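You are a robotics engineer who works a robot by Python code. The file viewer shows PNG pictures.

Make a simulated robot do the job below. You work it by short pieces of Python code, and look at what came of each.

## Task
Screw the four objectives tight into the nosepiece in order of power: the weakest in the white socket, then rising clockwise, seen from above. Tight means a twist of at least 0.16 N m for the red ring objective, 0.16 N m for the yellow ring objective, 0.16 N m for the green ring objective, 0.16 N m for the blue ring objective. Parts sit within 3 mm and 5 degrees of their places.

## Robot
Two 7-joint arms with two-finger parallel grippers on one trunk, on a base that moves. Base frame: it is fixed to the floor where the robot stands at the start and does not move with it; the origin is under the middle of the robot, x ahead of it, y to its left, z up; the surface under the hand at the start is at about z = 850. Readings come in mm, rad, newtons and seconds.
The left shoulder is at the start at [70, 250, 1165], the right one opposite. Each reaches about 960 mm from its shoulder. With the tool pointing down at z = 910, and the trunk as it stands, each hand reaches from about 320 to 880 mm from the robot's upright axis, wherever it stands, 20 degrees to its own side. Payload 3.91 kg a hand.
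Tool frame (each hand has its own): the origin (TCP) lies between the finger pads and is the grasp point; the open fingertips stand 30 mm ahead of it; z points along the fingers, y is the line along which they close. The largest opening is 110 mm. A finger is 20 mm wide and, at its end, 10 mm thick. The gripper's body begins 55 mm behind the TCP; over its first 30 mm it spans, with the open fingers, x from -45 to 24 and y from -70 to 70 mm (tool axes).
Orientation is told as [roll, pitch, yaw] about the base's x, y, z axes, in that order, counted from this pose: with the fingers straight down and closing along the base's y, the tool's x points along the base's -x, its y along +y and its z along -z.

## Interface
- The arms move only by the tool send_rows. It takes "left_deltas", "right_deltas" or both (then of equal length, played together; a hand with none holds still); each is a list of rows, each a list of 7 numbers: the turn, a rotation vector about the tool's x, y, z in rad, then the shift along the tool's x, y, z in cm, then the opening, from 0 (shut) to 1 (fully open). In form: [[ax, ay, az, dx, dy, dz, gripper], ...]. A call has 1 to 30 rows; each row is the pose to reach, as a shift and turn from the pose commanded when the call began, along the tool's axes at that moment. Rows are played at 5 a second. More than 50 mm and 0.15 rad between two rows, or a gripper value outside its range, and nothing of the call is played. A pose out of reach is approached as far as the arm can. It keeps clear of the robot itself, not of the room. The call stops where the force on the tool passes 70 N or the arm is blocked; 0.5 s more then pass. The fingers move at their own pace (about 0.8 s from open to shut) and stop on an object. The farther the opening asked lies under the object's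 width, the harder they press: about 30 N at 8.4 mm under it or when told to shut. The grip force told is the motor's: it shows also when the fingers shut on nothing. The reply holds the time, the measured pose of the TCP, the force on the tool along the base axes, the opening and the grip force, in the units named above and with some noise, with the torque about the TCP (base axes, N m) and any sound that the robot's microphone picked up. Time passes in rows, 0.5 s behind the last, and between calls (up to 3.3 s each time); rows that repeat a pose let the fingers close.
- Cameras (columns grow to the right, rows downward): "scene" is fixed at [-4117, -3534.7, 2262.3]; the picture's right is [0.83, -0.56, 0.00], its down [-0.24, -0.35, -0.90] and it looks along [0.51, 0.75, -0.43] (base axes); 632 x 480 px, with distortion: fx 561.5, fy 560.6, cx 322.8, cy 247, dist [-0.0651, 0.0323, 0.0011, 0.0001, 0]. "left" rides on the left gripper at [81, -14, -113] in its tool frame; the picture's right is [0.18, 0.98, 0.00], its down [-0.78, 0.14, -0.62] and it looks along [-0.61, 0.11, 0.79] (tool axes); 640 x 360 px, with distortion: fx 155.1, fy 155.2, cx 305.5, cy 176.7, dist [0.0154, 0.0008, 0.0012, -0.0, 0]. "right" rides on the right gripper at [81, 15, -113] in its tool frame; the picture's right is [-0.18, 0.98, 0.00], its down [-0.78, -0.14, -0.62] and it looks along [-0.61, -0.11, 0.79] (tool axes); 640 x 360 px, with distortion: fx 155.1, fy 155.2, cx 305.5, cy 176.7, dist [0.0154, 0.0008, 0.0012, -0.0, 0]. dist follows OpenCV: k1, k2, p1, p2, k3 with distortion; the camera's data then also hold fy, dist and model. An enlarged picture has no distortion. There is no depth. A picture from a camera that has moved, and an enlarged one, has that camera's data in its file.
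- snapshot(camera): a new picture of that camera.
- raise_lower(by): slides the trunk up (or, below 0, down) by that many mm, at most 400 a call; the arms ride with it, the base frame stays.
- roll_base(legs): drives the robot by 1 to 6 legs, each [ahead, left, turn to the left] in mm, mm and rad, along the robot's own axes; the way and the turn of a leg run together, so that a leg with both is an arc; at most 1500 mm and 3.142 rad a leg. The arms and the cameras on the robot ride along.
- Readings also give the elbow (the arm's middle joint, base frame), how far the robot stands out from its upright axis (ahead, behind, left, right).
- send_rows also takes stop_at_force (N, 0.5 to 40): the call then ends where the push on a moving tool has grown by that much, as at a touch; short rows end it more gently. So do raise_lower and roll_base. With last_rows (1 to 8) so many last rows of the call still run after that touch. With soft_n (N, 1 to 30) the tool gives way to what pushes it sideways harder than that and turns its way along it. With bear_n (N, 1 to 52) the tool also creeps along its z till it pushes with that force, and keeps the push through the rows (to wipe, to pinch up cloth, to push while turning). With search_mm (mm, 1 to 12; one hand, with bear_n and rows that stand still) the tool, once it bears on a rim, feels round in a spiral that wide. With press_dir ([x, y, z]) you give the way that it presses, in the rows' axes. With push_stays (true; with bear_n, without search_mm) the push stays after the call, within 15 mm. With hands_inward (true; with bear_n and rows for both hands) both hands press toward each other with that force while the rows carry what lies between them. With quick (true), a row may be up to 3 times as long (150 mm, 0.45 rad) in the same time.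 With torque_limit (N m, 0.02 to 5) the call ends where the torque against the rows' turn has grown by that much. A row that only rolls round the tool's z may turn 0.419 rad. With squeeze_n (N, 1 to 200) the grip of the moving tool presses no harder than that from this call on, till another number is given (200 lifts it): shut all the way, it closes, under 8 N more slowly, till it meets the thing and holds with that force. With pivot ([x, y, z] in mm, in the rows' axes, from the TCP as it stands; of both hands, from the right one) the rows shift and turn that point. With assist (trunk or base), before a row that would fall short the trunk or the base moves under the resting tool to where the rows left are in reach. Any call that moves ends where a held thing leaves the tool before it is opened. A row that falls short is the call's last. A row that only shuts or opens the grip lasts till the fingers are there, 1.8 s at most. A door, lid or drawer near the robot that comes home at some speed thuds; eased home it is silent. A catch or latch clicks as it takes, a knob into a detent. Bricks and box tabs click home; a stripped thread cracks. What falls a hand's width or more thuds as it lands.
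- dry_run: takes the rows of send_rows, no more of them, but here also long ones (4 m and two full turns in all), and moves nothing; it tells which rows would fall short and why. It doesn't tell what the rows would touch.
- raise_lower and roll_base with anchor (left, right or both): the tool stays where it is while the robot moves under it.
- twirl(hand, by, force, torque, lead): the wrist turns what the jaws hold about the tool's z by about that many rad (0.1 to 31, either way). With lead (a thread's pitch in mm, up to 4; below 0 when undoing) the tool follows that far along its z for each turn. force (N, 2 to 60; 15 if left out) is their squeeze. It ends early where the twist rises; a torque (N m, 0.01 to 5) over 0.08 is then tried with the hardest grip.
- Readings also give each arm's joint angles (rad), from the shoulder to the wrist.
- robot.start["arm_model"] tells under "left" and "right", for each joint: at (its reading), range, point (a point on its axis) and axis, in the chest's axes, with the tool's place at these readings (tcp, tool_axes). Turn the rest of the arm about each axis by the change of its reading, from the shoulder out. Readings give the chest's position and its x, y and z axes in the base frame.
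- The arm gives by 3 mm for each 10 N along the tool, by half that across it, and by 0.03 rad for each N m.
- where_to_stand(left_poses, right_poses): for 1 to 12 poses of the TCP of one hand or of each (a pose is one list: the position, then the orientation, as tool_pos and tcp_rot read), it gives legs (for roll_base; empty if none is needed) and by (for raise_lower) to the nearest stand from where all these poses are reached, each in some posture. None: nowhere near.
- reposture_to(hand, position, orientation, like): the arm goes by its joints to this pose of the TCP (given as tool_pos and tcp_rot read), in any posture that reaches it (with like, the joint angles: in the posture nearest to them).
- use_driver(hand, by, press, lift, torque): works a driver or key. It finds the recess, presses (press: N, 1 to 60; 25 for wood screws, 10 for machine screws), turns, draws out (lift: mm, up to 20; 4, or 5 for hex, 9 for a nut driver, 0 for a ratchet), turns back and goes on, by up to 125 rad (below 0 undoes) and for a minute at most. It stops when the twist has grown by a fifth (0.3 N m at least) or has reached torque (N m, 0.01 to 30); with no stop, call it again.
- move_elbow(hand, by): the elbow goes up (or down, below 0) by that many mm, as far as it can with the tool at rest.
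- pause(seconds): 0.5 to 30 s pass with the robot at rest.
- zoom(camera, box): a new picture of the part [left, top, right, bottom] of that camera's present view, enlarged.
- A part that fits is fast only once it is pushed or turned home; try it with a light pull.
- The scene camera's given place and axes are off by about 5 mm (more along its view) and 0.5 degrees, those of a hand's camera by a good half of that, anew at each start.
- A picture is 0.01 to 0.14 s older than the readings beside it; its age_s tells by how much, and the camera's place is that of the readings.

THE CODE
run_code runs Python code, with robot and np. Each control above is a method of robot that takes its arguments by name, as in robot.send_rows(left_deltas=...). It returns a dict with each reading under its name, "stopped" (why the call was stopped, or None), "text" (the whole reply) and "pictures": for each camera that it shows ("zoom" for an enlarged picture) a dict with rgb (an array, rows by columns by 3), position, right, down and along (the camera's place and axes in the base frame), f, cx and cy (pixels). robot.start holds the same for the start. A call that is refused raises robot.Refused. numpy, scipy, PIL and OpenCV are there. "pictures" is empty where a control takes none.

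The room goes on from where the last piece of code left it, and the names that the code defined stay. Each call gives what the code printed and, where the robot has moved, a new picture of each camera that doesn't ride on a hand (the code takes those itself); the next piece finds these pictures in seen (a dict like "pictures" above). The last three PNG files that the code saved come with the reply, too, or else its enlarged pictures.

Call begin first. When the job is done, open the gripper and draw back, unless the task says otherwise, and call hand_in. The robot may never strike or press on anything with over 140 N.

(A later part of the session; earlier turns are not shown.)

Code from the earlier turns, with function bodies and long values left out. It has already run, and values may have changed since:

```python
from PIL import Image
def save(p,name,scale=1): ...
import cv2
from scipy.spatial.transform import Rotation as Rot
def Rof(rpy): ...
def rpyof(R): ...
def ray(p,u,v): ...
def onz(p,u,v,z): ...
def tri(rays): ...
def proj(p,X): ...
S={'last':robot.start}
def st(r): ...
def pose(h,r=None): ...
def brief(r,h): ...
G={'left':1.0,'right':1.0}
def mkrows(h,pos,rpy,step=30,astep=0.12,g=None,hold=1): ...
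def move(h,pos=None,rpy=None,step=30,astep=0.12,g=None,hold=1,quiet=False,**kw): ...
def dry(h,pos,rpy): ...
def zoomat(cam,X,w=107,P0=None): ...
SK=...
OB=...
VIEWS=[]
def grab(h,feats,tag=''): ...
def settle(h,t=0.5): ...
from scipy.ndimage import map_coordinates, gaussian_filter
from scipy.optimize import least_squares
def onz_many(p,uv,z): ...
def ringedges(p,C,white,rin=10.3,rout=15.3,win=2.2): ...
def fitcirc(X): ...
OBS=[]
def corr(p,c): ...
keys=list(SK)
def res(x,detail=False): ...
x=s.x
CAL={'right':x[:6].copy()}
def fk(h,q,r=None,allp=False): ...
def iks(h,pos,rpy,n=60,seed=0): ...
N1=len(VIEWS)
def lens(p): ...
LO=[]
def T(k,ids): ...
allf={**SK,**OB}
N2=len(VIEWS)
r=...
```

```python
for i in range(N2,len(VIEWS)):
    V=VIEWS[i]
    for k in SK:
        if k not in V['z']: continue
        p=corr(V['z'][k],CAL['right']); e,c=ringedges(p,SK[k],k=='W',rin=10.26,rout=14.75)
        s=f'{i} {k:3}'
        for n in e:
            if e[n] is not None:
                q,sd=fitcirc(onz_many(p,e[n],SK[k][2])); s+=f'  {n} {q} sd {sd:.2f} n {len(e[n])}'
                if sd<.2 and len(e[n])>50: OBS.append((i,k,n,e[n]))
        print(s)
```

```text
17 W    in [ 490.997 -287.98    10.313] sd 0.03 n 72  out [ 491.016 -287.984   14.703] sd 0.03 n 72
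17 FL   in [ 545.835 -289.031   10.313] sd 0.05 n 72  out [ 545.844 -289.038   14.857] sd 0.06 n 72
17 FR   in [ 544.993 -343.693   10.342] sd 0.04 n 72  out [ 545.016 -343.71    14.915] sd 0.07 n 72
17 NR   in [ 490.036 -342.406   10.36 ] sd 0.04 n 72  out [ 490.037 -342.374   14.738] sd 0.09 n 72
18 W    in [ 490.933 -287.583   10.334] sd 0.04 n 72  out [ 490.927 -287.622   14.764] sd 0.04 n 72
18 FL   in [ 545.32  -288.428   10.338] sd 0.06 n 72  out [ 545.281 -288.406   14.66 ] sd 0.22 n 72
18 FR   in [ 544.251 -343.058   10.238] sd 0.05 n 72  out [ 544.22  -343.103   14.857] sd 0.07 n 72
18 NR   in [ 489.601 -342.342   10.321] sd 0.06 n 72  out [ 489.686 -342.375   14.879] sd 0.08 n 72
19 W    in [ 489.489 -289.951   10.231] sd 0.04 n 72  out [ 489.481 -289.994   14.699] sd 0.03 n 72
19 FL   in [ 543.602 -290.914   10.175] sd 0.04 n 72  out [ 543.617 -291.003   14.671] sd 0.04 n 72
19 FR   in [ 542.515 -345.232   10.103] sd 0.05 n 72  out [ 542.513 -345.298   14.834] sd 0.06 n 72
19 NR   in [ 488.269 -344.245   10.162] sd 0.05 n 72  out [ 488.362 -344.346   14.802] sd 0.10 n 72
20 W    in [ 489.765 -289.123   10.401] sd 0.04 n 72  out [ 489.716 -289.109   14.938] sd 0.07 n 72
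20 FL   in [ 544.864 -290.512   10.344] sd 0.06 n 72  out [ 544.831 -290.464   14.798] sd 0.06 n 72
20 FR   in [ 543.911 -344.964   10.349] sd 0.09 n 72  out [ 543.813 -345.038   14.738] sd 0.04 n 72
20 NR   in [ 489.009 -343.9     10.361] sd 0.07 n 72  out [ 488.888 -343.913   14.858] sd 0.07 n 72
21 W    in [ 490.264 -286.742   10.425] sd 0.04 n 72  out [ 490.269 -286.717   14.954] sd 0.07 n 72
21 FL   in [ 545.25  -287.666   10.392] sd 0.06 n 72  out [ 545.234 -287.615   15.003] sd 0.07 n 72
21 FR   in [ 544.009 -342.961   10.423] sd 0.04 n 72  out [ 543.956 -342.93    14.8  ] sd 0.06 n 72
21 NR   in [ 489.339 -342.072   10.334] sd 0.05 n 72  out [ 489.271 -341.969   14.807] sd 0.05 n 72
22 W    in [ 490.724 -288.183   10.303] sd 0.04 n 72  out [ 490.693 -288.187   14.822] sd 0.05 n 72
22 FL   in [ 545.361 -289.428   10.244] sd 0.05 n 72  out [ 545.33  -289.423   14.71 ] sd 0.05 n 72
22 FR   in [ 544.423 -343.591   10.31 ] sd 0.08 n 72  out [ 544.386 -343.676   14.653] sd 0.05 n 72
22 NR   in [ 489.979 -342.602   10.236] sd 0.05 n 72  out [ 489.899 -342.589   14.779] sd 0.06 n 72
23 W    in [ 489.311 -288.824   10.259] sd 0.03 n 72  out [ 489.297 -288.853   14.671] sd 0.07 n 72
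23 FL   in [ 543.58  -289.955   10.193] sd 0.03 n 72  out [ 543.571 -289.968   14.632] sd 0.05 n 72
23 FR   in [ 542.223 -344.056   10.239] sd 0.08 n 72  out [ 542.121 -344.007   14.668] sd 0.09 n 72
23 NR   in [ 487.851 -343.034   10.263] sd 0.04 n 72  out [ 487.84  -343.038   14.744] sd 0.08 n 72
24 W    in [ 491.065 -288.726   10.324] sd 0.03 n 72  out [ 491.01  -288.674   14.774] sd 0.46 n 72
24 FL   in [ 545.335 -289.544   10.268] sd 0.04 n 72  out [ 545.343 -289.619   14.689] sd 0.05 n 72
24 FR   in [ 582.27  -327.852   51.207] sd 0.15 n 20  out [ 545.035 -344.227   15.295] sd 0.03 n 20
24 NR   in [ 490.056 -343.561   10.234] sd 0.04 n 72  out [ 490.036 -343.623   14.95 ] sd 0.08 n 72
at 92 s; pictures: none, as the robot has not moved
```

```python
for i in range(N2,len(VIEWS)):
    for k in ['yellow','red','green','blue']:
        V=VIEWS[i]
        if k in V['z']:
            l=lens(V['z'][k])
            if l is not None:
                p=corr(V['z'][k],CAL['right']);e=np.linalg.norm(np.cross(OB[k]-ray(p,*l[0])[0],ray(p,*l[0])[1]))
                print(k,i,round(e,1),round(l[2],2))
                if e<5 and l[2]>.95: LO.append((k,i,l[0]))
LOu=[(k,i,uv) for k,i,uv in LO if not(k=='red' and i<12) and not (k=='green' and i in(13,14))]
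ok=['red','yellow','green','blue']
def res(x):
    c=x[:6];z=x[6];out=[]
    for i,k,n,uv in OBS:
        p=corr(VIEWS[i]['z'][k],c);X=onz_many(p,uv,z);j=keys.index(k)
        C=x[9+2*j:11+2*j]+(x[17:19] if i<N1 else 0)
        out.append((np.hypot(X[:,0]-C[0],X[:,1]-C[1])-x[7 if n=='in' else 8])/np.sqrt(len(uv))*1.0)
    for k,i,uv in LOu:
        o,d=ray(corr(VIEWS[i]['z'][k],c),*uv);j=ok.index(k)
        X=x[19+3*j:22+3*j]+(np.r_[x[17:19],0] if i<N1 else 0)
        out.append(np.cross(X-o,d)*200/np.linalg.norm(X-o))
    out.append(c[:3]/0.005*.5);out.append(c[3:]/3*.5)
    return np.concatenate(out)
x0=np.r_[x[:17],0,0,np.concatenate([OB[k] for k in ok])]
s=least_squares(res,x0,x_scale=np.r_[[.005]*3,[1]*28]);x=s.x;print(x[:3]*57.3,x[3:])
cov=np.linalg.inv(s.jac.T@s.jac);print(np.sqrt(np.diag(cov))*0.5)
CAL['right']=x[:6].copy()
for j,k in enumerate(keys): SK[k]=np.r_[x[9+2*j:11+2*j],x[6]]
for j,k in enumerate(ok): OB[k]=x[19+3*j:22+3*j].copy()
# mean camera pose in tool frame
def meancam(h,ids):
    ps=[];Rs=[]
    for i in ids:
        V=VIEWS[i];p,R=V['pose'];P0=V['P']
        ps.append(R.T@(P0['position']-p));Rs.append(R.T@np.stack([P0['right'],P0['down'],P0['along']],1))
    U,_,Vt=np.linalg.svd(np.mean(Rs,0));return np.mean(ps,0),np.std(ps,0),U@Vt
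cp,cs,cR=meancam('right',range(len(VIEWS)));print(cp,cs,cR)
CAMT={'right':(cp,cR)}
def intool(p,h):
    q=dict(p);cp,cR=CAMT[h];q['position']=cp;q['right'],q['down'],q['along']=cR.T
    return corr(q,CAL[h])
z=robot.zoom(camera='right',box=[220,110,400,211])['pictures']['zoom'];q=intool(z,'right');print(q['position'])
im=cv2.resize(z['rgb'],None,fx=2,fy=2,interpolation=cv2.INTER_CUBIC)
for sy in(-55,55):
    for a,b in (([10,sy,30],[10,sy,-30]),([-10,sy,30],[-10,sy,-30]),([10,sy,30],[-10,sy,30])):
        uv=proj(q,np.array([a,b],float))*2+.5;cv2.line(im,tuple(uv[0].round().astype(int)),tuple(uv[1].round().astype(int)),(255,0,0),1)
Image.fromarray(im).save('m.png')
```

```text
green 17 0.7 1.02
yellow 18 2.4 1.03
red 18 3.3 1.02
yellow 19 1.1 1.06
red 19 2.1 1.04
green 20 1.9 0.71
blue 20 1.5 1.04
yellow 21 2.4 1.02
red 21 3.0 1.04
green 22 3.5 1.07
blue 22 1.9 1.03
yellow 23 0.5 1.04
red 23 2.5 1.02
yellow 24 1.9 1.06
red 24 2.3 1.03
[0.01  0.032 0.081] [   3.346    0.814   -0.456  921.886   10.133   14.553  491.104 -288.607  544.813 -289.95   543.516 -343.59   489.796 -342.294   -0.229   -0.196  788.211
 -307.803  885.412  696.321 -390.468  890.619  502.653 -114.136  903.318  504.437    7.905  906.371]
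[0.002 0.001 0.001 0.241 1.823 2.299 2.915 0.066 0.069 0.159 0.158 0.151 0.154 0.151 0.153 0.155 0.153 0.118 0.12  0.341 0.307 2.943 0.216 0.23  2.936 0.39
 0.931 3.075 0.696 2.344 3.256]
[  80.837   14.626 -112.883] [0.888 0.849 0.767] [[-0.178 -0.775 -0.606]
 [ 0.984 -0.141 -0.11 ]
 [-0.    -0.616  0.788]]
[  79.886   17.854 -113.744]
at 92 s; pictures: m.png
```

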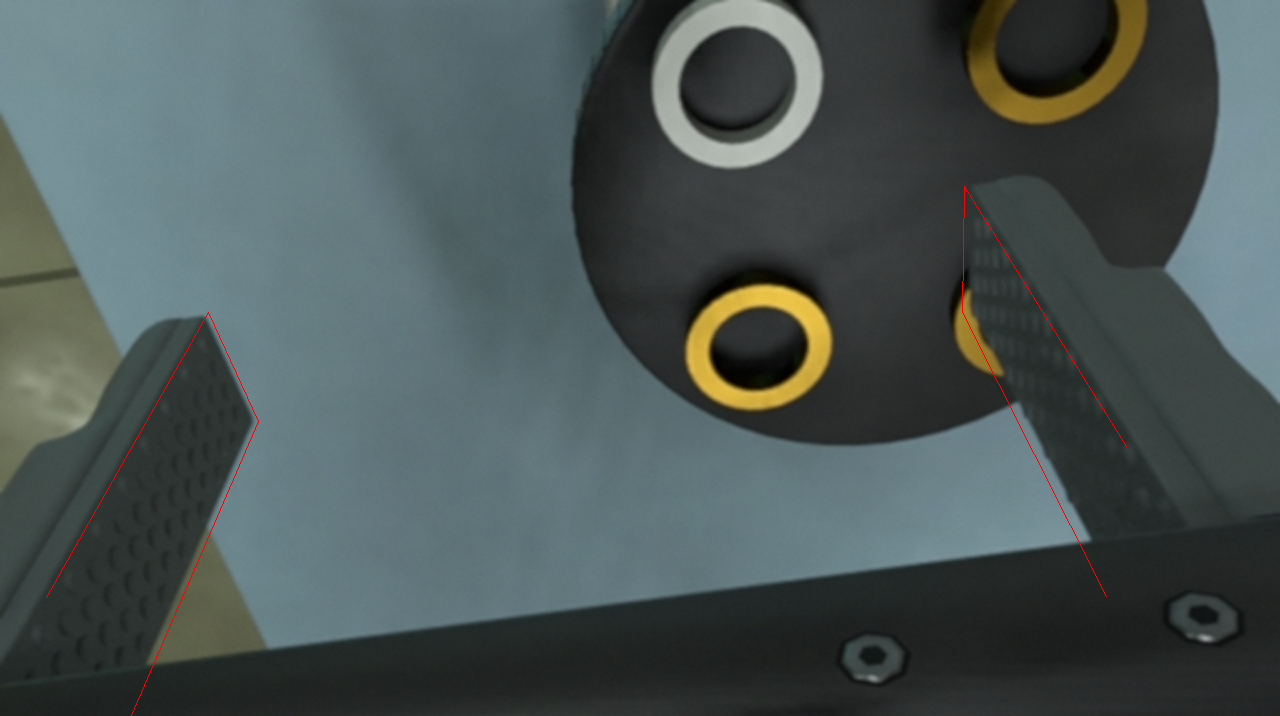

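```python
cpL=np.array([81,-14,-113.]);cRL=np.array([[0.177,0.984,0.0],[-0.775,0.139,-0.616],[-0.606,0.111,0.788]]).T
U,_,Vt=np.linalg.svd(cRL);cRL=U@Vt
gp=[[sx*10,sy*68,z] for sx in(-1,1) for sy in(-1,1) for z in (30,0,-50)]+[[xx,sy*75,z] for xx in(-45,24) for sy in(-1,1) for z in(-55,-85,-120)]+[[55*np.cos(a),55*np.sin(a),z] for a in np.arange(0,6.28,.8) for z in(-130,-190,-250)]+[[81+a,-14+b,-113+c] for a in(-28,28) for b in(-28,28) for c in(-28,28)]
gp=np.array(gp,float)
tgt=np.array([518,-319,930.])
def align(a,b):
    v=np.cross(a,b);return Rot.from_rotvec(v/np.linalg.norm(v)*np.arccos(a@b)).as_matrix()
cands=[]
for cam in ([470,-70,990],[420,-90,990],[520,-60,1000],[400,-130,990]):
  cam=np.array(cam,float)
  for px in ((90,110),(520,110),(305,75),(110,200),(520,200)):
    dc=np.array([(px[0]-305.5)/155.1,(px[1]-176.7)/155.1,1]);dt=cRL@dc/np.linalg.norm(dc)
    dw=(tgt-cam)/np.linalg.norm(tgt-cam)
    for a in np.arange(0,6.28,.2):
        R=Rot.from_rotvec(dw*a).as_matrix()@align(dt,dw);p=cam-R@cpL
        X=gp@R.T+p
        c1=X[:,2].min()-915;c2=np.hypot(X[:,0]-518,X[:,1]+319).min()-165;c3=600-X[:,0].max();c4=X[:,0].min()-300
        c=min(c1,c2,c3,c4)
        if c>0: cands.append((c,cam,px,p,rpyof(R),R[:,2],R[:,0]))
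cands.sort(key=lambda t:-t[0])
for c in cands[:25]: print(round(c[0]),c[1],c[2],c[3].round(),c[4],'z',c[5],'x',c[6])
```

```text
at 92 s; pictures: none, as the robot has not moved
```

```python
cands=[]
for cam in [[cx_,cy_,cz] for cx_ in (420,480,540) for cy_ in (-60,-20) for cz in (990,1020)]:
  cam=np.array(cam,float)
  for px in ((70,110),(540,110),(305,75),(90,200),(540,200)):
    dc=np.array([(px[0]-305.5)/155.1,(px[1]-176.7)/155.1,1]);dt=cRL@dc/np.linalg.norm(dc)
    dw=(tgt-cam)/np.linalg.norm(tgt-cam)
    for a in np.arange(0,6.28,.2):
        R=Rot.from_rotvec(dw*a).as_matrix()@align(dt,dw);p=cam-R@cpL
        X=gp@R.T+p
        c1=X[:,2].min()-915;c2=np.hypot(X[:,0]-518,X[:,1]+319).min()-160;c3=620-X[:,0].max();c4=X[:,0].min()-300
        c=min(c1,c2,c3,c4)
        if c>0: cands.append((c,cam,px,p,rpyof(R),R[:,2],R[:,0]))
cands.sort(key=lambda t:-t[0])
for c in cands[:40]: print(round(c[0]),c[1],c[2],c[3].round(),c[4],'z',c[5],'x',c[6])
```

```text
21 [ 540.  -20. 1020.] (540, 110) [420. -78. 979.] [ 0.239 -0.611 -3.   ] z [-0.518 -0.313 -0.796] x [ 0.811  0.115 -0.574]
19 [ 420.  -20. 1020.] (70, 110) [547. -46. 969.] [-0.062 -0.574 -0.259] z [ 0.508 -0.199 -0.838] x [-0.812  0.215 -0.543]
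19 [ 480.  -20. 1020.] (540, 110) [ 373. -103.  985.] [ 0.227 -0.662 -2.777] z [-0.479 -0.423 -0.769] x [ 0.737  0.281 -0.614]
18 [420. -20. 990.] (70, 110) [553. -53. 964.] [-0.038 -0.76  -0.313] z [ 0.643 -0.248 -0.724] x [-0.69   0.223 -0.689]
18 [ 420.  -20. 1020.] (70, 110) [553. -51. 991.] [ 0.083 -0.727 -0.403] z [ 0.642 -0.183 -0.744] x [-0.687  0.293 -0.665]
15 [ 480.  -20. 1020.] (540, 110) [ 372. -106.  995.] [ 0.2   -0.739 -2.736] z [-0.528 -0.443 -0.725] x [ 0.68   0.292 -0.673]
14 [480. -20. 990.] (540, 110) [ 373. -109.  978.] [ 0.307 -0.818 -2.797] z [-0.553 -0.519 -0.652] x [ 0.644  0.231 -0.73 ]
14 [ 420.  -20. 1020.] (90, 200) [551. -56. 987.] [ 0.494 -0.58  -0.777] z [ 0.676 -0.    -0.736] x [-0.596  0.587 -0.548]
13 [ 480.  -20. 1020.] (540, 200) [376. -97. 967.] [-0.131 -0.56  -2.498] z [-0.499 -0.212 -0.84 ] x [ 0.678  0.509 -0.531]
13 [480. -20. 990.] (540, 110) [ 384. -116. 1023.] [ 0.045 -1.186 -2.493] z [-0.711 -0.595 -0.375] x [ 0.299  0.226 -0.927]
13 [420. -20. 990.] (70, 110) [555. -57. 987.] [ 0.155 -0.908 -0.494] z [ 0.759 -0.234 -0.608] x [-0.541  0.292 -0.789]
12 [ 420.  -20. 1020.] (70, 110) [ 554.  -58. 1013.] [ 0.284 -0.859 -0.601] z [ 0.758 -0.18  -0.627] x [-0.539  0.369 -0.757]
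12 [ 480.  -20. 1020.] (540, 110) [ 382. -118. 1039.] [-0.069 -1.087 -2.404] z [-0.7   -0.543 -0.464] x [ 0.344  0.313 -0.885]
12 [480. -20. 990.] (540, 110) [ 376. -113. 1001.] [ 0.222 -1.007 -2.69 ] z [-0.646 -0.557 -0.521] x [ 0.481  0.233 -0.845]
12 [ 420.  -20. 1020.] (90, 200) [ 553.  -62. 1009.] [ 0.713 -0.652 -0.959] z [ 0.799 -0.001 -0.601] x [-0.456  0.651 -0.607]
12 [ 480.  -20. 1020.] (540, 110) [ 375. -112. 1017.] [ 0.105 -0.919 -2.608] z [-0.628 -0.492 -0.603] x [ 0.522  0.308 -0.795]
11 [420. -20. 990.] (90, 200) [553. -62. 980.] [ 0.616 -0.722 -0.887] z [ 0.789 -0.053 -0.612] x [-0.474  0.581 -0.661]
10 [480. -20. 990.] (540, 200) [ 373. -107.  968.] [-0.18  -0.797 -2.411] z [-0.644 -0.336 -0.688] x [ 0.521  0.466 -0.715]
10 [420. -20. 990.] (70, 110) [ 552.  -63. 1009.] [ 0.436 -1.024 -0.764] z [ 0.851 -0.231 -0.471] x [-0.375  0.359 -0.854]
10 [ 420.  -20. 1020.] (70, 110) [ 551.  -65. 1035.] [ 0.555 -0.955 -0.871] z [ 0.85  -0.191 -0.491] x [-0.372  0.442 -0.817]
10 [ 480.  -20. 1020.] (540, 200) [ 373. -104.  989.] [-0.262 -0.72  -2.361] z [-0.635 -0.263 -0.726] x [ 0.535  0.529 -0.659]
8 [ 420.  -60. 1020.] (70, 110) [548. -79. 967.] [-0.024 -0.558 -0.236] z [ 0.509 -0.147 -0.848] x [-0.825  0.198 -0.529]
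7 [ 540.  -20. 1020.] (540, 200) [426. -73. 959.] [-0.094 -0.498 -2.737] z [-0.474 -0.101 -0.875] x [ 0.807  0.346 -0.478]
7 [540. -20. 990.] (540, 110) [418. -83. 966.] [ 0.334 -0.718 -3.036] z [-0.584 -0.391 -0.712] x [ 0.749  0.079 -0.658]
6 [480. -20. 990.] (540, 200) [ 374. -112.  991.] [-0.377 -0.948 -2.221] z [-0.75  -0.378 -0.543] x [ 0.353  0.465 -0.812]
6 [420. -20. 990.] (540, 200) [ 370. -131. 1058.] [-1.64  -1.078 -0.787] z [-0.75  -0.661  0.033] x [-0.334  0.335 -0.881]
5 [420. -20. 990.] (305, 75) [ 468. -142. 1038.] [ 0.215 -1.293 -1.486] z [ 0.293 -0.918 -0.268] x [-0.023  0.273 -0.962]
5 [420. -20. 990.] (540, 200) [ 389. -128. 1073.] [-1.947 -0.963 -0.487] z [-0.702 -0.681  0.21 ] x [-0.505  0.267 -0.821]
4 [420. -20. 990.] (90, 200) [ 551.  -67. 1002.] [ 0.876 -0.773 -1.101] z [ 0.887 -0.051 -0.458] x [-0.324  0.638 -0.698]
3 [420. -60. 990.] (70, 110) [554. -86. 962.] [-0.012 -0.744 -0.285] z [ 0.646 -0.202 -0.736] x [-0.706  0.207 -0.677]
3 [ 540.  -20. 1020.] (540, 200) [419. -79. 980.] [-0.211 -0.663 -2.614] z [-0.625 -0.121 -0.771] x [ 0.681  0.397 -0.615]
3 [ 480.  -20. 1020.] (540, 110) [ 393. -122. 1059.] [-0.409 -1.223 -2.034] z [-0.741 -0.594 -0.313] x [ 0.152  0.305 -0.94 ]
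3 [ 480.  -20. 1020.] (540, 200) [ 374. -111. 1011.] [-0.448 -0.86  -2.172] z [-0.744 -0.319 -0.588] x [ 0.369  0.538 -0.758]
3 [ 420.  -20. 1020.] (305, 75) [ 469. -146. 1057.] [ 0.181 -1.203 -1.456] z [ 0.285 -0.891 -0.354] x [-0.041  0.357 -0.933]
2 [ 420.  -20. 1020.] (90, 200) [ 550.  -69. 1030.] [ 0.954 -0.689 -1.165] z [ 0.895 -0.016 -0.447] x [-0.305  0.709 -0.636]
2 [ 420.  -20. 1020.] (90, 200) [545. -52. 965.] [ 0.305 -0.479 -0.626] z [ 0.532 -0.014 -0.847] x [-0.719  0.52  -0.46 ]
2 [ 540.  -20. 1020.] (540, 110) [ 417.  -85. 1002.] [ 0.174 -0.796 -2.9  ] z [-0.642 -0.336 -0.689] x [ 0.679  0.168 -0.714]
2 [ 480.  -20. 1020.] (540, 110) [377. -95. 963.] [ 0.271 -0.474 -2.859] z [-0.347 -0.38  -0.857] x [ 0.855  0.248 -0.456]
1 [480. -20. 990.] (540, 110) [ 397. -119. 1043.] [-0.396 -1.333 -2.033] z [-0.745 -0.631 -0.217] x [ 0.105  0.211 -0.972]
1 [ 420.  -20. 1020.] (540, 200) [ 380. -136. 1087.] [-1.705 -0.956 -0.711] z [-0.729 -0.68   0.077] x [-0.437  0.376 -0.817]
at 92 s; pictures: none, as the robot has not moved
```

```python
dry('left',[550,-45,990],[0.03,-0.72,-0.35])
r=move('left',[550,-30,1080],[0.03,-0.72,-0.35],hold=1)
r=move('left',[550,-45,990],[0.03,-0.72,-0.35],hold=2,step=20,stop_at_force=10)
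print(r['left_joint angles'],r['left_elbow'])
settle('left')
PL=robot.snapshot(camera='left')['pictures']['left'];save(PL,'l.png',2)
z=zoomat('left',[518,-319,930],107,PL);save(z,'z1.png',2)
```

```text
every row is in reach
t 93.7 stop None | pos [ 550.1  -30.8 1080.1] rot [ 0.033 -0.725 -0.35 ] F [ 0.2 -0.6 -0.4] T [ 0.02  0.02 -0.02] w 109.8 gf 0.0
t 98.5 stop None | pos [547.7 -44.1 992.2] rot [ 0.029 -0.715 -0.354] F [ 0.  -0.5 -0.1] T [ 0.    0.02 -0.04] w 109.8 gf 0.1
[1.634, 0.276, -1.728, 2.248, -2.328, 1.518, -1.442] [546.1, 339.6, 1191.9]
at 99 s; pictures: scene, l.png, z1.png
```

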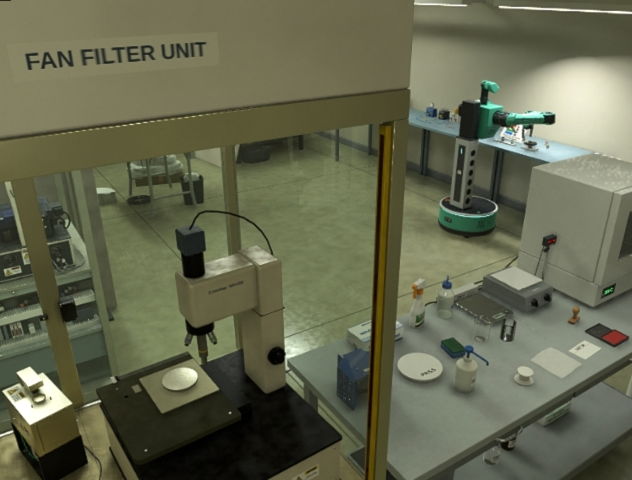

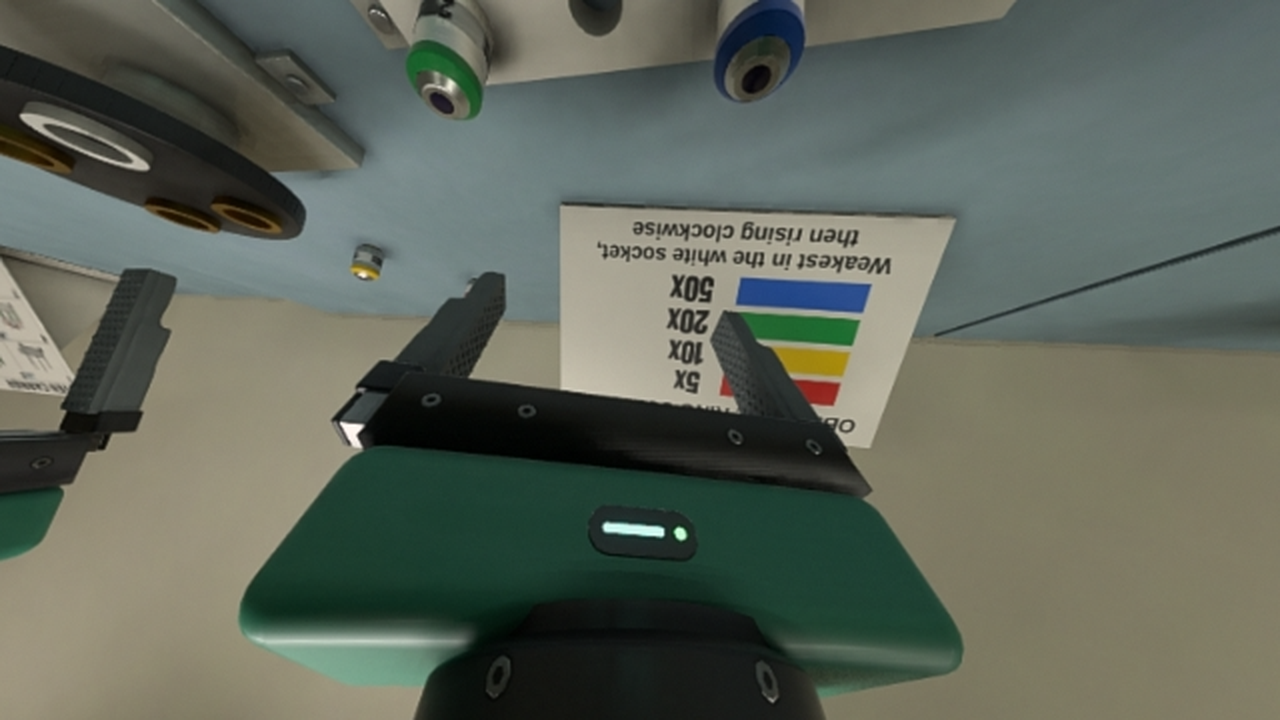

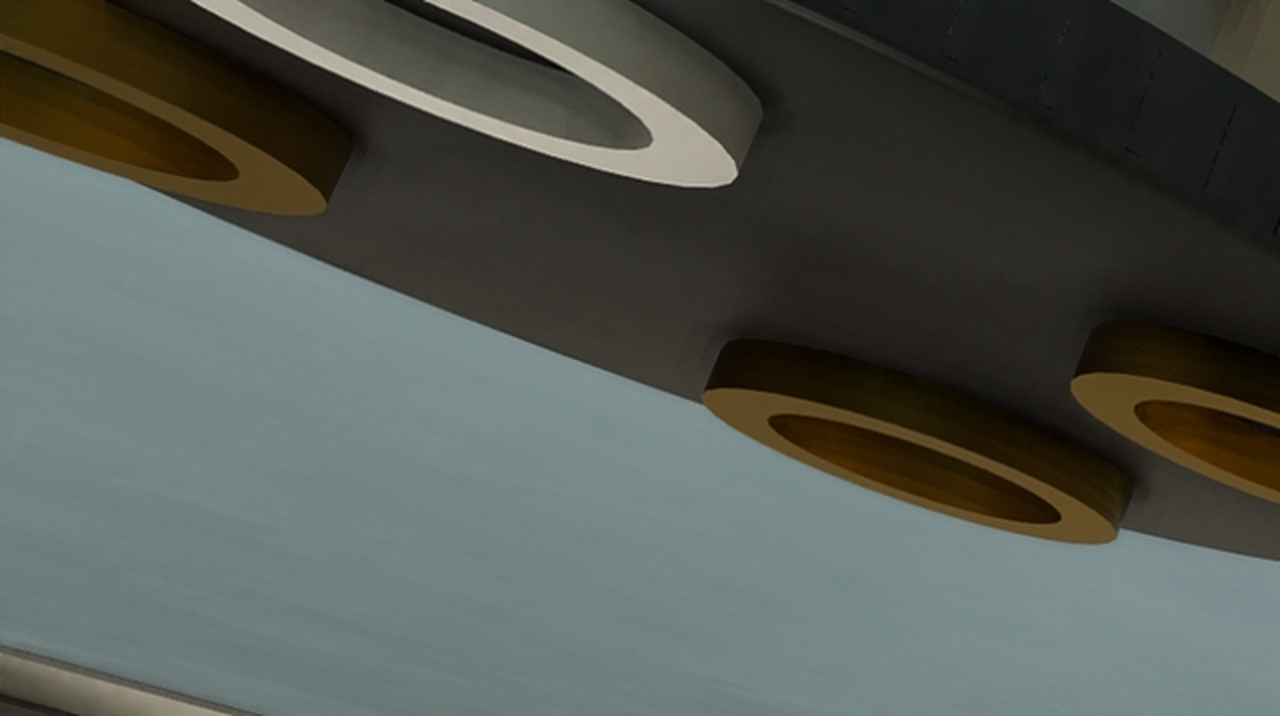

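```python
r=move('left',[547,-50,990],[0.03,-0.72,-0.5],hold=2,step=20)
settle('left')
CAL['left']=np.zeros(6)
def side(cam,X,wmm=90,hmm=70,ppm=10,up=(0,0,1)):
    P0=robot.snapshot(camera=cam)['pictures'][cam];Pc=corr(P0,CAL[cam])
    o=Pc['position'];d=np.array(X,float)-o;D=np.linalg.norm(d);d/=D
    rt=np.cross(d,up);rt/=np.linalg.norm(rt);dn=np.cross(d,rt)
    W,H=int(wmm*ppm),int(hmm*ppm)
    vp={'position':o,'right':rt,'down':dn,'along':d,'f':D*ppm,'cx':W/2,'cy':H/2}
    uu,vv=np.meshgrid(np.arange(W),np.arange(H))
    Xs=np.array(X,float)+np.outer((uu.ravel()-W/2)/ppm,rt)+np.outer((vv.ravel()-H/2)/ppm,dn)
    uv=proj(Pc,Xs[::97]);l,t=np.maximum(uv.min(0)-3,0);rr,b=np.minimum(uv.max(0)+3,[640,360])
    w=max(rr-l,(b-t)*16/9,107);h_=w*9/16;w=min(w,640);h_=min(h_,360)
    l=min(max((l+rr)/2-w/2,0),640-w);t=min(max((t+b)/2-h_/2,0),360-h_)
    z=robot.zoom(camera=cam,box=[int(l),int(t),int(l+w),int(t+h_)])['pictures']['zoom']
    uv=proj(corr(z,CAL[cam]),Xs).astype(np.float32)
    vp['rgb']=cv2.remap(z['rgb'],uv[:,0].reshape(H,W),uv[:,1].reshape(H,W),cv2.INTER_CUBIC)
    return vp
def circ(C,r,n=60):
    a=np.linspace(0,2*np.pi,n);return np.array(C)+np.stack([r*np.cos(a),r*np.sin(a),0*a],1)
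def draw(p,curves,col=(255,0,0)):
    im=p['rgb'].copy()
    for X in curves: cv2.polylines(im,[(proj(p,X)*16).round().astype(np.int32)],False,col,1,cv2.LINE_AA,4)
    return im
v=side('left',[518,-316,925],130,70,9)
Image.fromarray(draw(v,[circ(SK[k],14.55) for k in SK])).save('m.png')
v2=side('left',OB['yellow']-[0,0,18],70,60,10);save(v2,'z1.png')
v3=side('left',OB['green']-[0,0,18],70,70,10);v4=side('left',OB['blue']-[0,0,18],70,70,10);Image.fromarray(np.hstack([v3['rgb'],v4['rgb']])).save('z2.png')
```

```text
t 100.0 stop None | pos [545.9 -48.8 989.5] rot [ 0.031 -0.718 -0.5  ] F [ 0.1 -0.6 -0.1] T [-0.02  0.   -0.02] w 109.8 gf 0.0
at 101 s; pictures: scene, m.png, z1.png, z2.png
```

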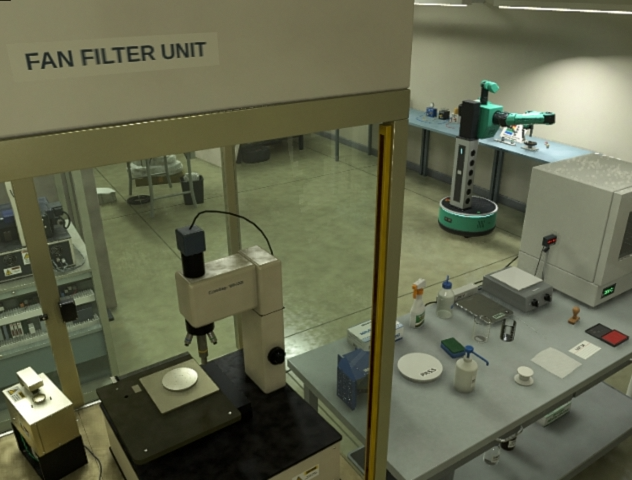

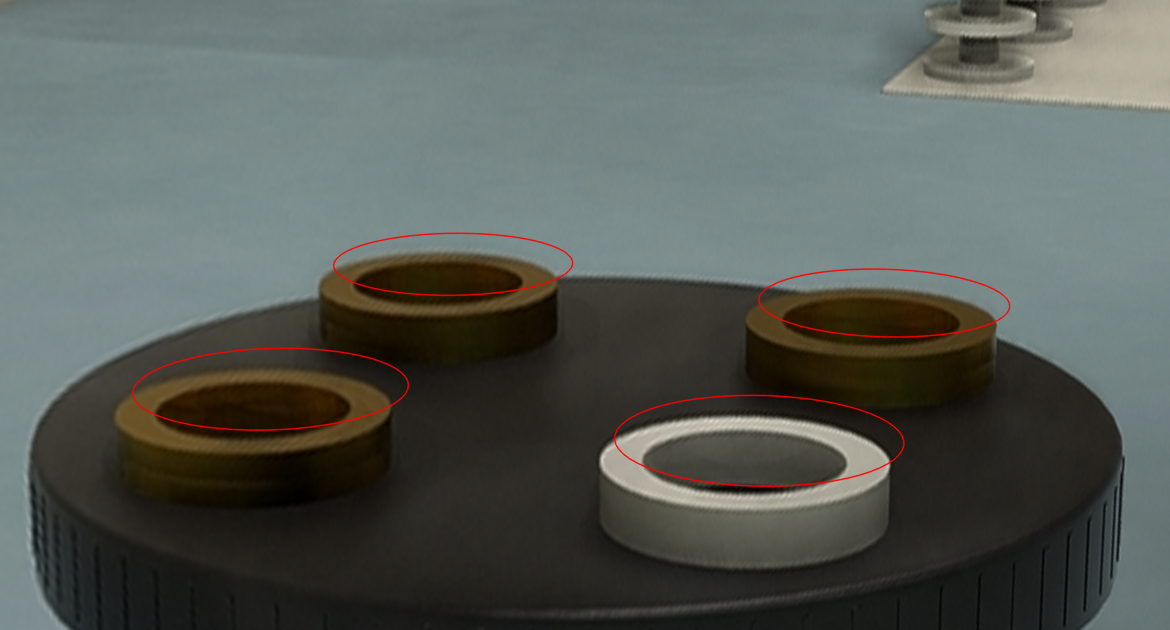

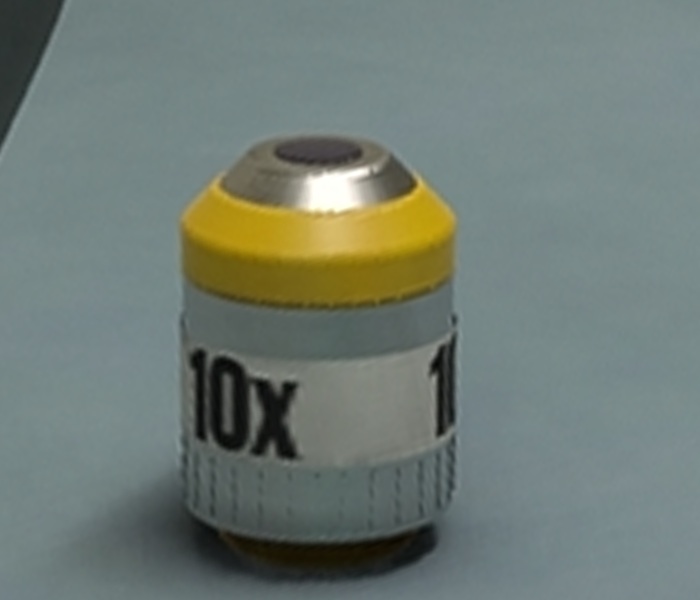

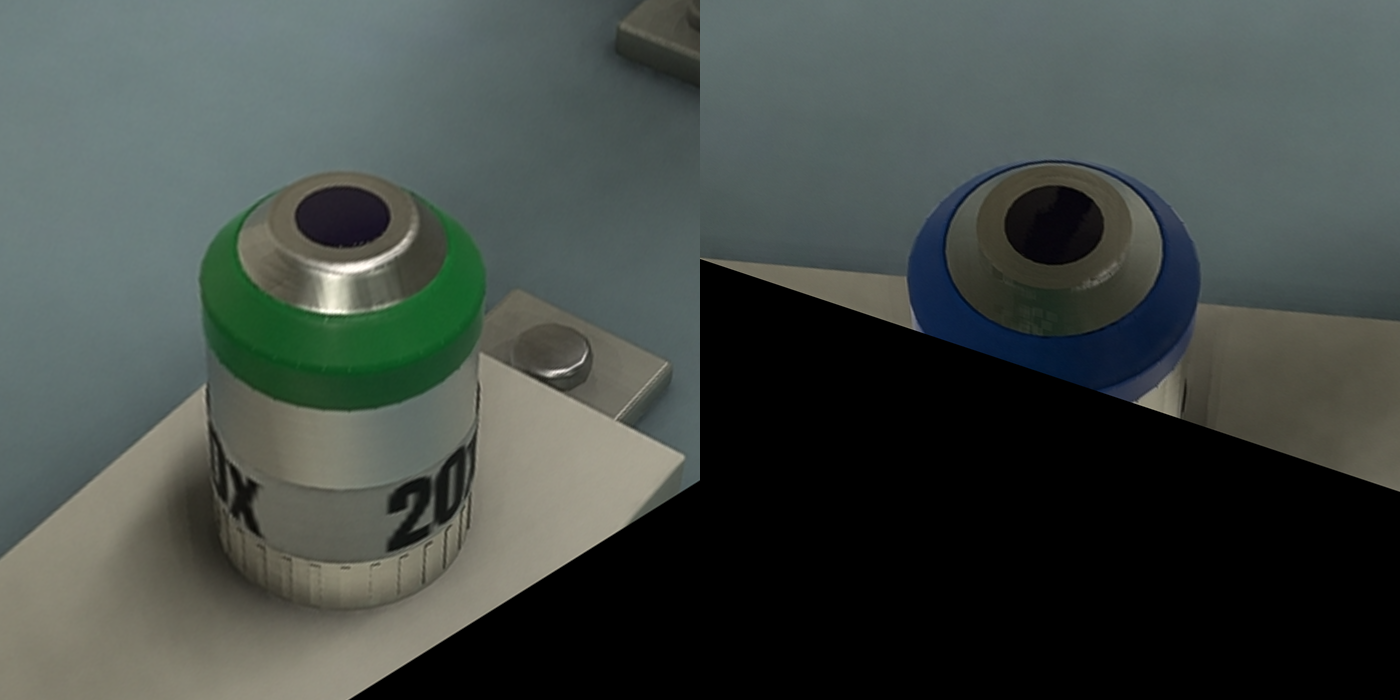

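```python
def goto(h,pos,rpy,tol=0.5,atol=0.005,n=4,g=None,**kw):
    for i in range(n):
        r=move(h,pos,rpy,hold=3,g=g,quiet=True,**kw)
        if r['stopped']: break
        p,R=pose(h)
        if np.linalg.norm(p-pos)<tol and np.linalg.norm(Rot.from_matrix(R.T@Rof(rpy)).as_rotvec())<atol: break
    brief(r,h);return r
def locate(k,h='right',z=None,show=None):
    X=OB[k].copy()
    if z is not None: X[2]=z
    zz=zoomat(h,X);l=lens(zz)
    if show: save(zz,show,1.5)
    if l is None: return None
    p=corr(zz,CAL[h]);return onz(p,*l[0],X[2]),ray(p,*l[0]),l[2]
for k in OB: OB[k][2]-=0.7
for k in SK: SK[k][2]-=0.7
YAW=-1.57
move('right',[600,-340,1000],[0,0,YAW],hold=0)
move('right',[788,-308,990],[0,0,YAW],hold=1,g=0.6)
goto('right',[788.2,-307.8,935],[0,0,YAW])
print(locate('red',show='z1.png'))
save(robot.snapshot(camera='right')['pictures']['right'],'r.png',2)
```

```text
t 102.0 stop None | pos [ 597.2 -337.8  999. ] rot [-0.002  0.008 -1.577] F [ 0.3 -0.7  0.2] T [-0.03  0.    0.01] w 110.1 gf 0.2
t 104.0 stop None | pos [ 786.2 -310.2  991.6] rot [ 0.003 -0.002 -1.563] F [ 0.2 -0.4 -0.6] T [ 0.02 -0.01 -0.02] w 65.7 gf 0.0
t 107.9 stop None | pos [ 788.2 -308.2  933.2] rot [ 0.001 -0.001 -1.571] F [ 0.1 -0.1 -1.1] T [ 0.   -0.02  0.01] w 65.7 gf 0.0
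(array([ 789.09 , -309.137,  884.712]), (array([ 805.327, -229.849, 1047.366]), array([-0.089, -0.436, -0.895])), np.float64(1.0294117647058822))
at 108 s; pictures: scene, z1.png, r.png
```

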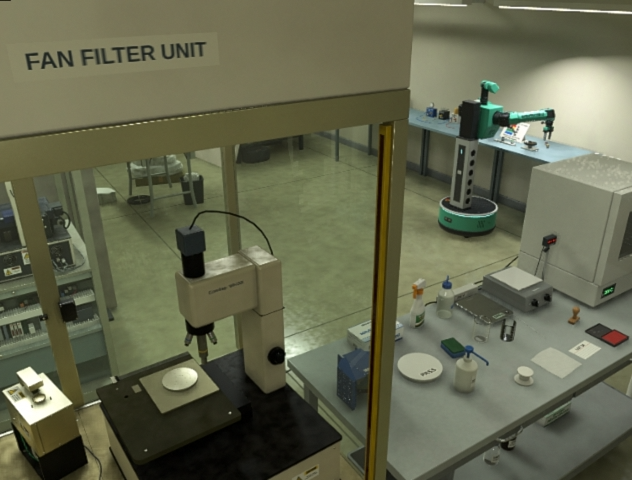

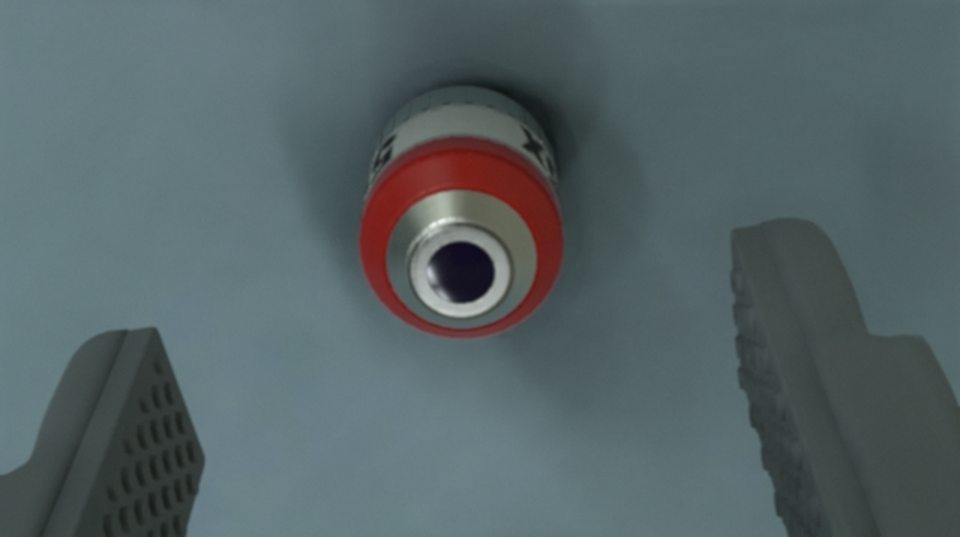

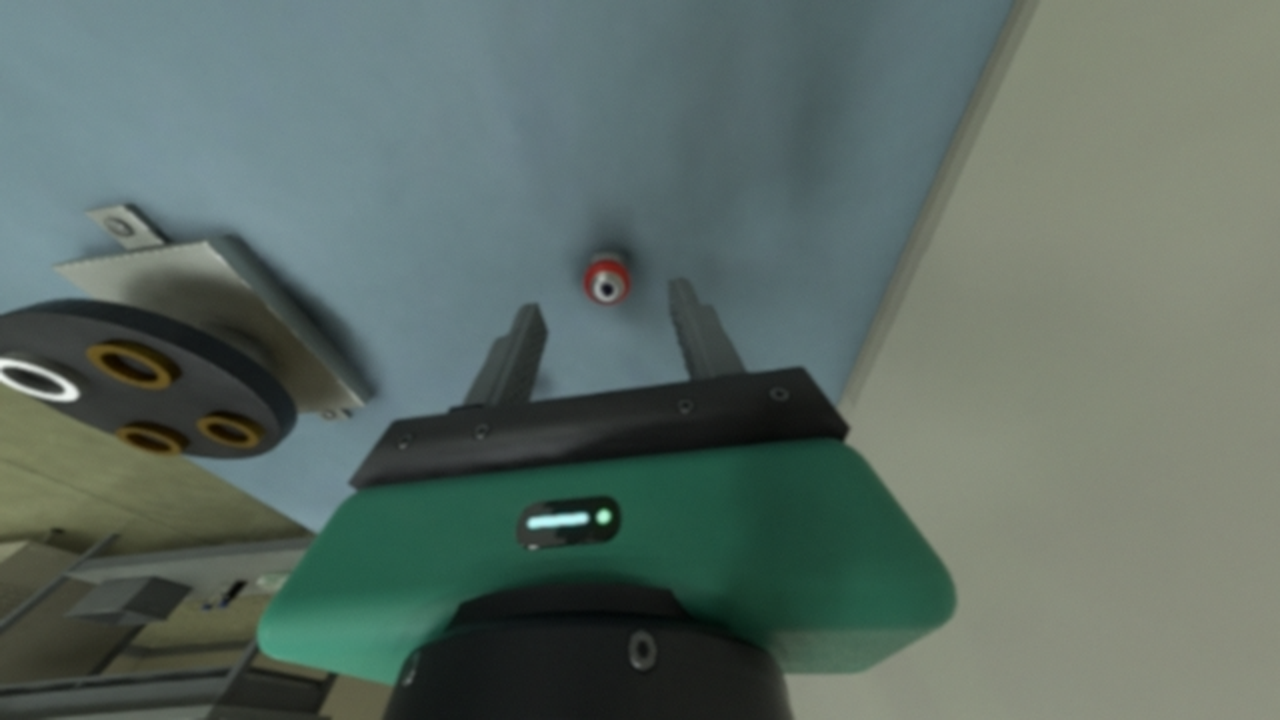

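```python
r=move('right',[788.8,-308.5,900],[0,0,YAW],step=8,hold=3,stop_at_force=6)
r=move('right',[788.8,-308.5,887],[0,0,YAW],step=4,hold=3,stop_at_force=6)
for i in range(3): brief(settle('right'),'right')
print(locate('red',show='z1.png'))
save(side('left',OB['red']-[0,0,12],110,70,8),'z2.png')
```

```text
t 110.0 stop None | pos [ 787.5 -309.7  897.9] rot [ 0.001 -0.001 -1.571] F [-0.8  0.1  0.4] T [ 0.01 -0.03  0.01] w 65.7 gf 0.2
t 111.4 stop None | pos [ 789.2 -308.9  887.7] rot [-0.007  0.004 -1.572] F [ 0.3 -0.2 -0.4] T [ 0.01  0.02 -0.01] w 65.7 gf 0.0
t 111.9 stop None | pos [ 789.3 -308.9  887.8] rot [-0.007  0.004 -1.572] F [ 0.4  0.  -0.8] T [0.06 0.   0.  ] w 65.7 gf 0.1
t 112.5 stop None | pos [ 789.3 -308.9  887.9] rot [-0.007  0.004 -1.572] F [ 0.1  0.3 -0.1] T [-0.02 -0.03  0.  ] w 65.7 gf 0.0
t 113.0 stop None | pos [ 789.3 -308.9  887.8] rot [-0.007  0.004 -1.572] F [-0.1 -0.3 -0.4] T [0.   0.01 0.  ] w 65.7 gf 0.1
(array([ 789.617, -307.175,  884.712]), (array([ 807.733, -229.162, 1001.43 ]), array([-0.128, -0.551, -0.825])), np.float64(0.9741510390268626))
at 113 s; pictures: scene, z1.png, z2.png
```

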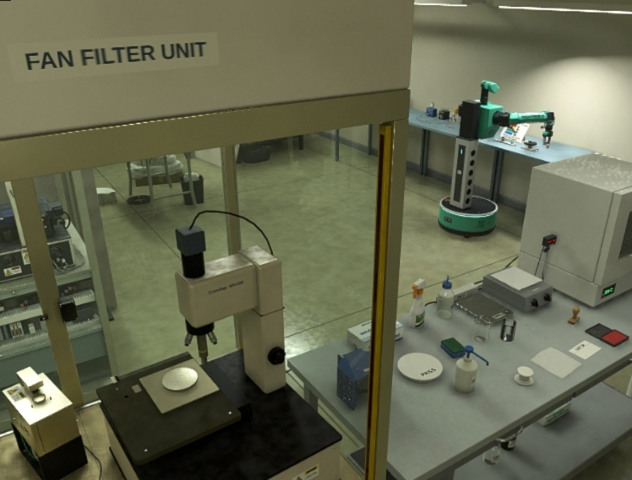

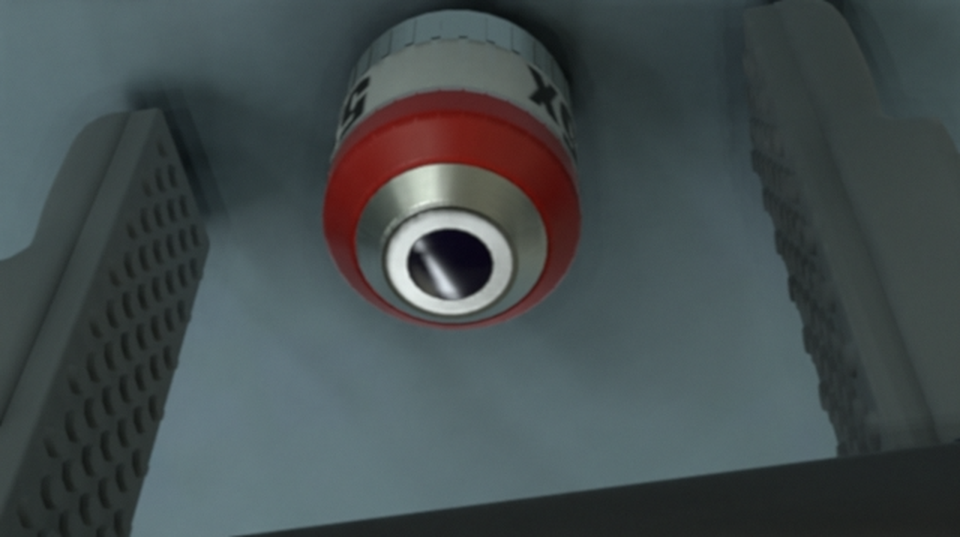

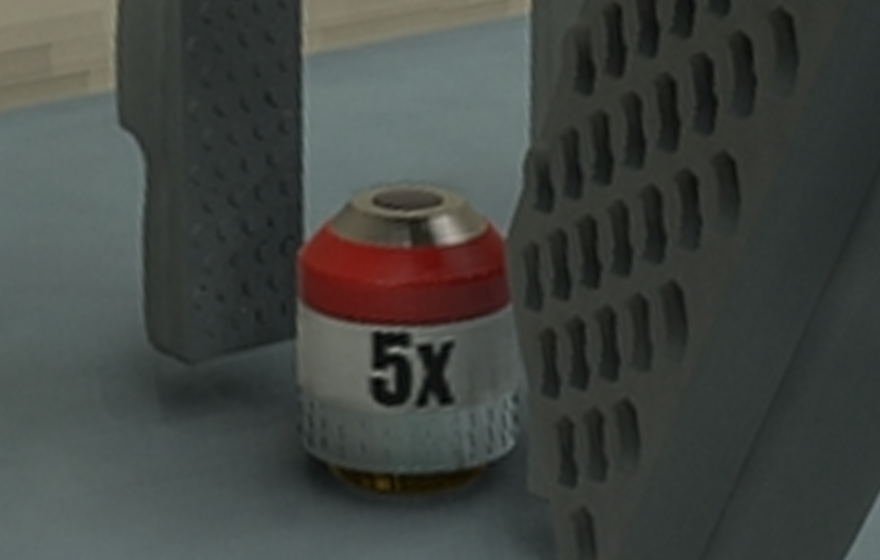

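```python
def fitflat(p,X0,r0,sg=1,win=1.2,ch=None):
    # edge of a circle in a z-plane (frame of p), radial search
    im=gaussian_filter(p['rgb'].astype(float).mean(2) if ch is None else ch,0.8)
    th=np.linspace(0,2*np.pi,72,endpoint=False);U=np.stack([np.cos(th),np.sin(th),0*th],1);c=np.array(X0,float)
    for it in range(2):
        pts=[]
        for u in U:
            rs=np.arange(r0-win,r0+win,0.03);uv=proj(p,c+np.outer(rs,u));v=map_coordinates(im,[uv[:,1],uv[:,0]],order=1,mode='nearest')
            g=sg*np.gradient(gaussian_filter(v,2));i=np.argmax(g)
            if 2<i<len(rs)-3 and g[i]>0.5: pts.append(c+u*rs[i])
        q,sd=fitcirc(np.array(pts));c=np.r_[q[:2],c[2]];r0=q[2]
    return q,sd,len(pts)
def inhand(zt,h='right',show=None):
    p,R=pose(h);zz=zoomat(h,p+R@[0,0,zt+8]);q=intool(zz,h);l=lens(zz)
    X=onz(q,*l[0],zt)
    if show: save(zz,show,1.5)
    return fitflat(q,X,4.4),q
print(inhand(3.4)[0])
# lens radius seen in earlier views (scale check)
for k,i,uv in LOu:
    if k in('red','yellow') and i in (8,9,10,12,14,15,16,11):
        p=corr(VIEWS[i]['z'][k],CAL['right']);p['position']=p['position']
        try: print(k,i,fitflat(p,onz(p,*uv,OB[k][2]+.7),4.4))
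        except Exception as e: print(k,i,e)
```

```text
(array([-0.035, -0.66 ,  4.454]), np.float64(0.05429743921980351), 72)
yellow 8 (array([ 696.882, -389.744,    4.244]), np.float64(0.30827687798208536), 72)
yellow 9 (array([ 696.325, -389.251,    4.352]), np.float64(0.03286108648307421), 72)
yellow 10 (array([ 696.272, -391.312,    4.355]), np.float64(0.02331369503722365), 72)
yellow 11 (array([ 697.08 , -390.127,    4.331]), np.float64(0.21559909191992385), 72)
yellow 14 (array([ 696.379, -391.314,    4.325]), np.float64(0.27749184165085716), 72)
yellow 15 (array([ 696.439, -390.706,    4.359]), np.float64(0.027286808658093097), 72)
yellow 16 (array([ 695.69 , -390.579,    4.387]), np.float64(0.03196512549224044), 72)
red 12 (array([ 788.028, -308.711,    4.354]), np.float64(0.09085531971113651), 71)
red 16 (array([ 788.041, -306.988,    4.396]), np.float64(0.0544236791493105), 72)
at 113 s; pictures: 294_zoom.png
```

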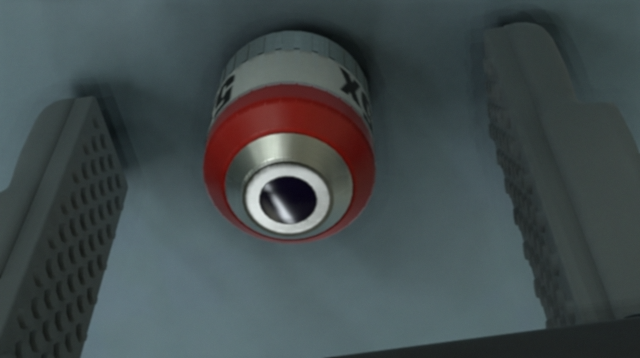

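```python
def rigid(p,ps,h,c=None):
    q=dict(p);cp,cR=CAMT[h];P_,R=ps;q['position']=P_+R@cp;q['right'],q['down'],q['along']=(R@cR).T
    return corr(q,CAL[h] if c is None else c)
def perview(f):
    out=[]
    for i in sorted(set(o[0] for o in OBS)):
        e=[]
        for (ii,k,n,uv) in OBS:
            if ii==i:
                q,sd=fitcirc(onz_many(f(i,k),uv,SK[k][2]+.7));e.append(q-[*SK[k][:2],10.133 if n=='in' else 14.553])
        out.append(np.r_[i,np.mean(e,0)])
    return np.array(out)
a=perview(lambda i,k:corr(VIEWS[i]['z'][k],CAL['right']));b=perview(lambda i,k:rigid(VIEWS[i]['z'][k],VIEWS[i]['pose'],'right'))
print(np.hstack([a,b[:,1:]]));print(a.std(0),b.std(0))
for i in range(3): print(robot.snapshot(camera='right')['pictures']['right']['position'])
```

```text
[[ 0.    -1.1    0.152 -0.025 -0.058  0.355 -0.023]
 [ 1.     0.235  0.088  0.002 -0.955  0.59  -0.095]
 [ 2.    -0.724 -0.012 -0.043  0.343 -0.453  0.012]
 [ 3.    -0.681 -0.216  0.012  0.449  0.122 -0.016]
 [ 4.    -0.38  -0.388  0.    -0.487  0.546 -0.017]
 [ 5.     0.465 -0.763 -0.001  0.774  0.049 -0.023]
 [ 6.     0.073 -0.818 -0.035  1.121  0.771 -0.024]
 [ 7.     0.339  0.222  0.005  0.141 -0.064 -0.003]
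 [17.     0.568 -0.006 -0.002 -0.114 -0.306  0.07 ]
 [18.     0.055  0.793 -0.014 -0.156  0.681  0.014]
 [19.    -0.804 -0.606 -0.014  0.51  -1.104  0.004]
 [20.    -0.22  -0.765  0.016  1.801  0.946 -0.076]
 [21.     0.238  1.082  0.066 -0.463  1.027 -0.045]
 [22.     0.648  0.174 -0.03  -0.485  0.938  0.051]
 [23.    -0.323 -0.18  -0.089 -0.136  0.566 -0.005]
 [24.    -0.336 -0.327  0.038  0.51   0.009  0.009]]
[8.803 0.513 0.518 0.034] [8.803 0.667 0.568 0.04 ]
[ 804.5 -228.2 1000.6]
[ 804.5 -228.2 1000.6]
[ 804.5 -228.2 1000.6]
at 113 s; pictures: none, as the robot has not moved
```

```python
def rows(h,rs,**kw):
    rs=[[float(x) for x in r] for r in rs];G[h]=rs[-1][6]
    r=st(robot.send_rows(**{h+'_deltas':rs},**kw));brief(r,h)
    extra=[l for l in r['text'].split('\n') if not l.startswith(('clock','left_','right_','trunk','robot x','stands','chest'))]
    if extra: print('   ',extra)
    if h+'_mean force' in r: print('    mean F',r[h+'_mean force'])
    return r
r=rows('right',[[0,0,0,0,0,0,0.36]]*2)
r=rows('right',[[0,0,0,0,0,0,0]]*5,squeeze_n=20)
GP=pose('right')[0];print(inhand(3.0)[0])
r=rows('right',[[0,0,0,0,0,-d,0] for d in (0.3,1,2,4,6,8,9,9)])
print(inhand(3.0,show='z1.png')[0])
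```

```text
t 113.7 stop None | pos [ 789.5 -309.2  887.5] rot [-0.009  0.004 -1.572] F [-0.5  0.2 -0.7] T [-0.03  0.02  0.  ] w 39.4 gf 0.0
    ["right joints allow a turn about the tool's z of: [4.014, -1.92]"]
    mean F [-0.2, -0.32, -0.03]
t 115.5 stop None | pos [ 789.  -308.2  887.6] rot [-0.005  0.005 -1.568] F [-0.6  1.   0.6] T [-0.02  0.05  0.02] w 26.3 gf 18.0
    ["right joints allow a turn about the tool's z of: [4.014, -1.92]"]
    mean F [-0.24, 0.47, 0.28]
(array([0.805, 0.292, 4.338]), np.float64(0.644775829068747), 72)
t 117.6 stop None | pos [ 788.9 -309.5  978.3] rot [-0.005  0.005 -1.568] F [-0.6  0.7 -1.7] T [ 0.03 -0.02 -0.03] w 26.3 gf 17.4
    ["right joints allow a turn about the tool's z of: [4.014, -1.92]"]
(array([0.688, 0.191, 4.402]), np.float64(0.2771992975372239), 72)
at 118 s; pictures: scene, z1.png
```

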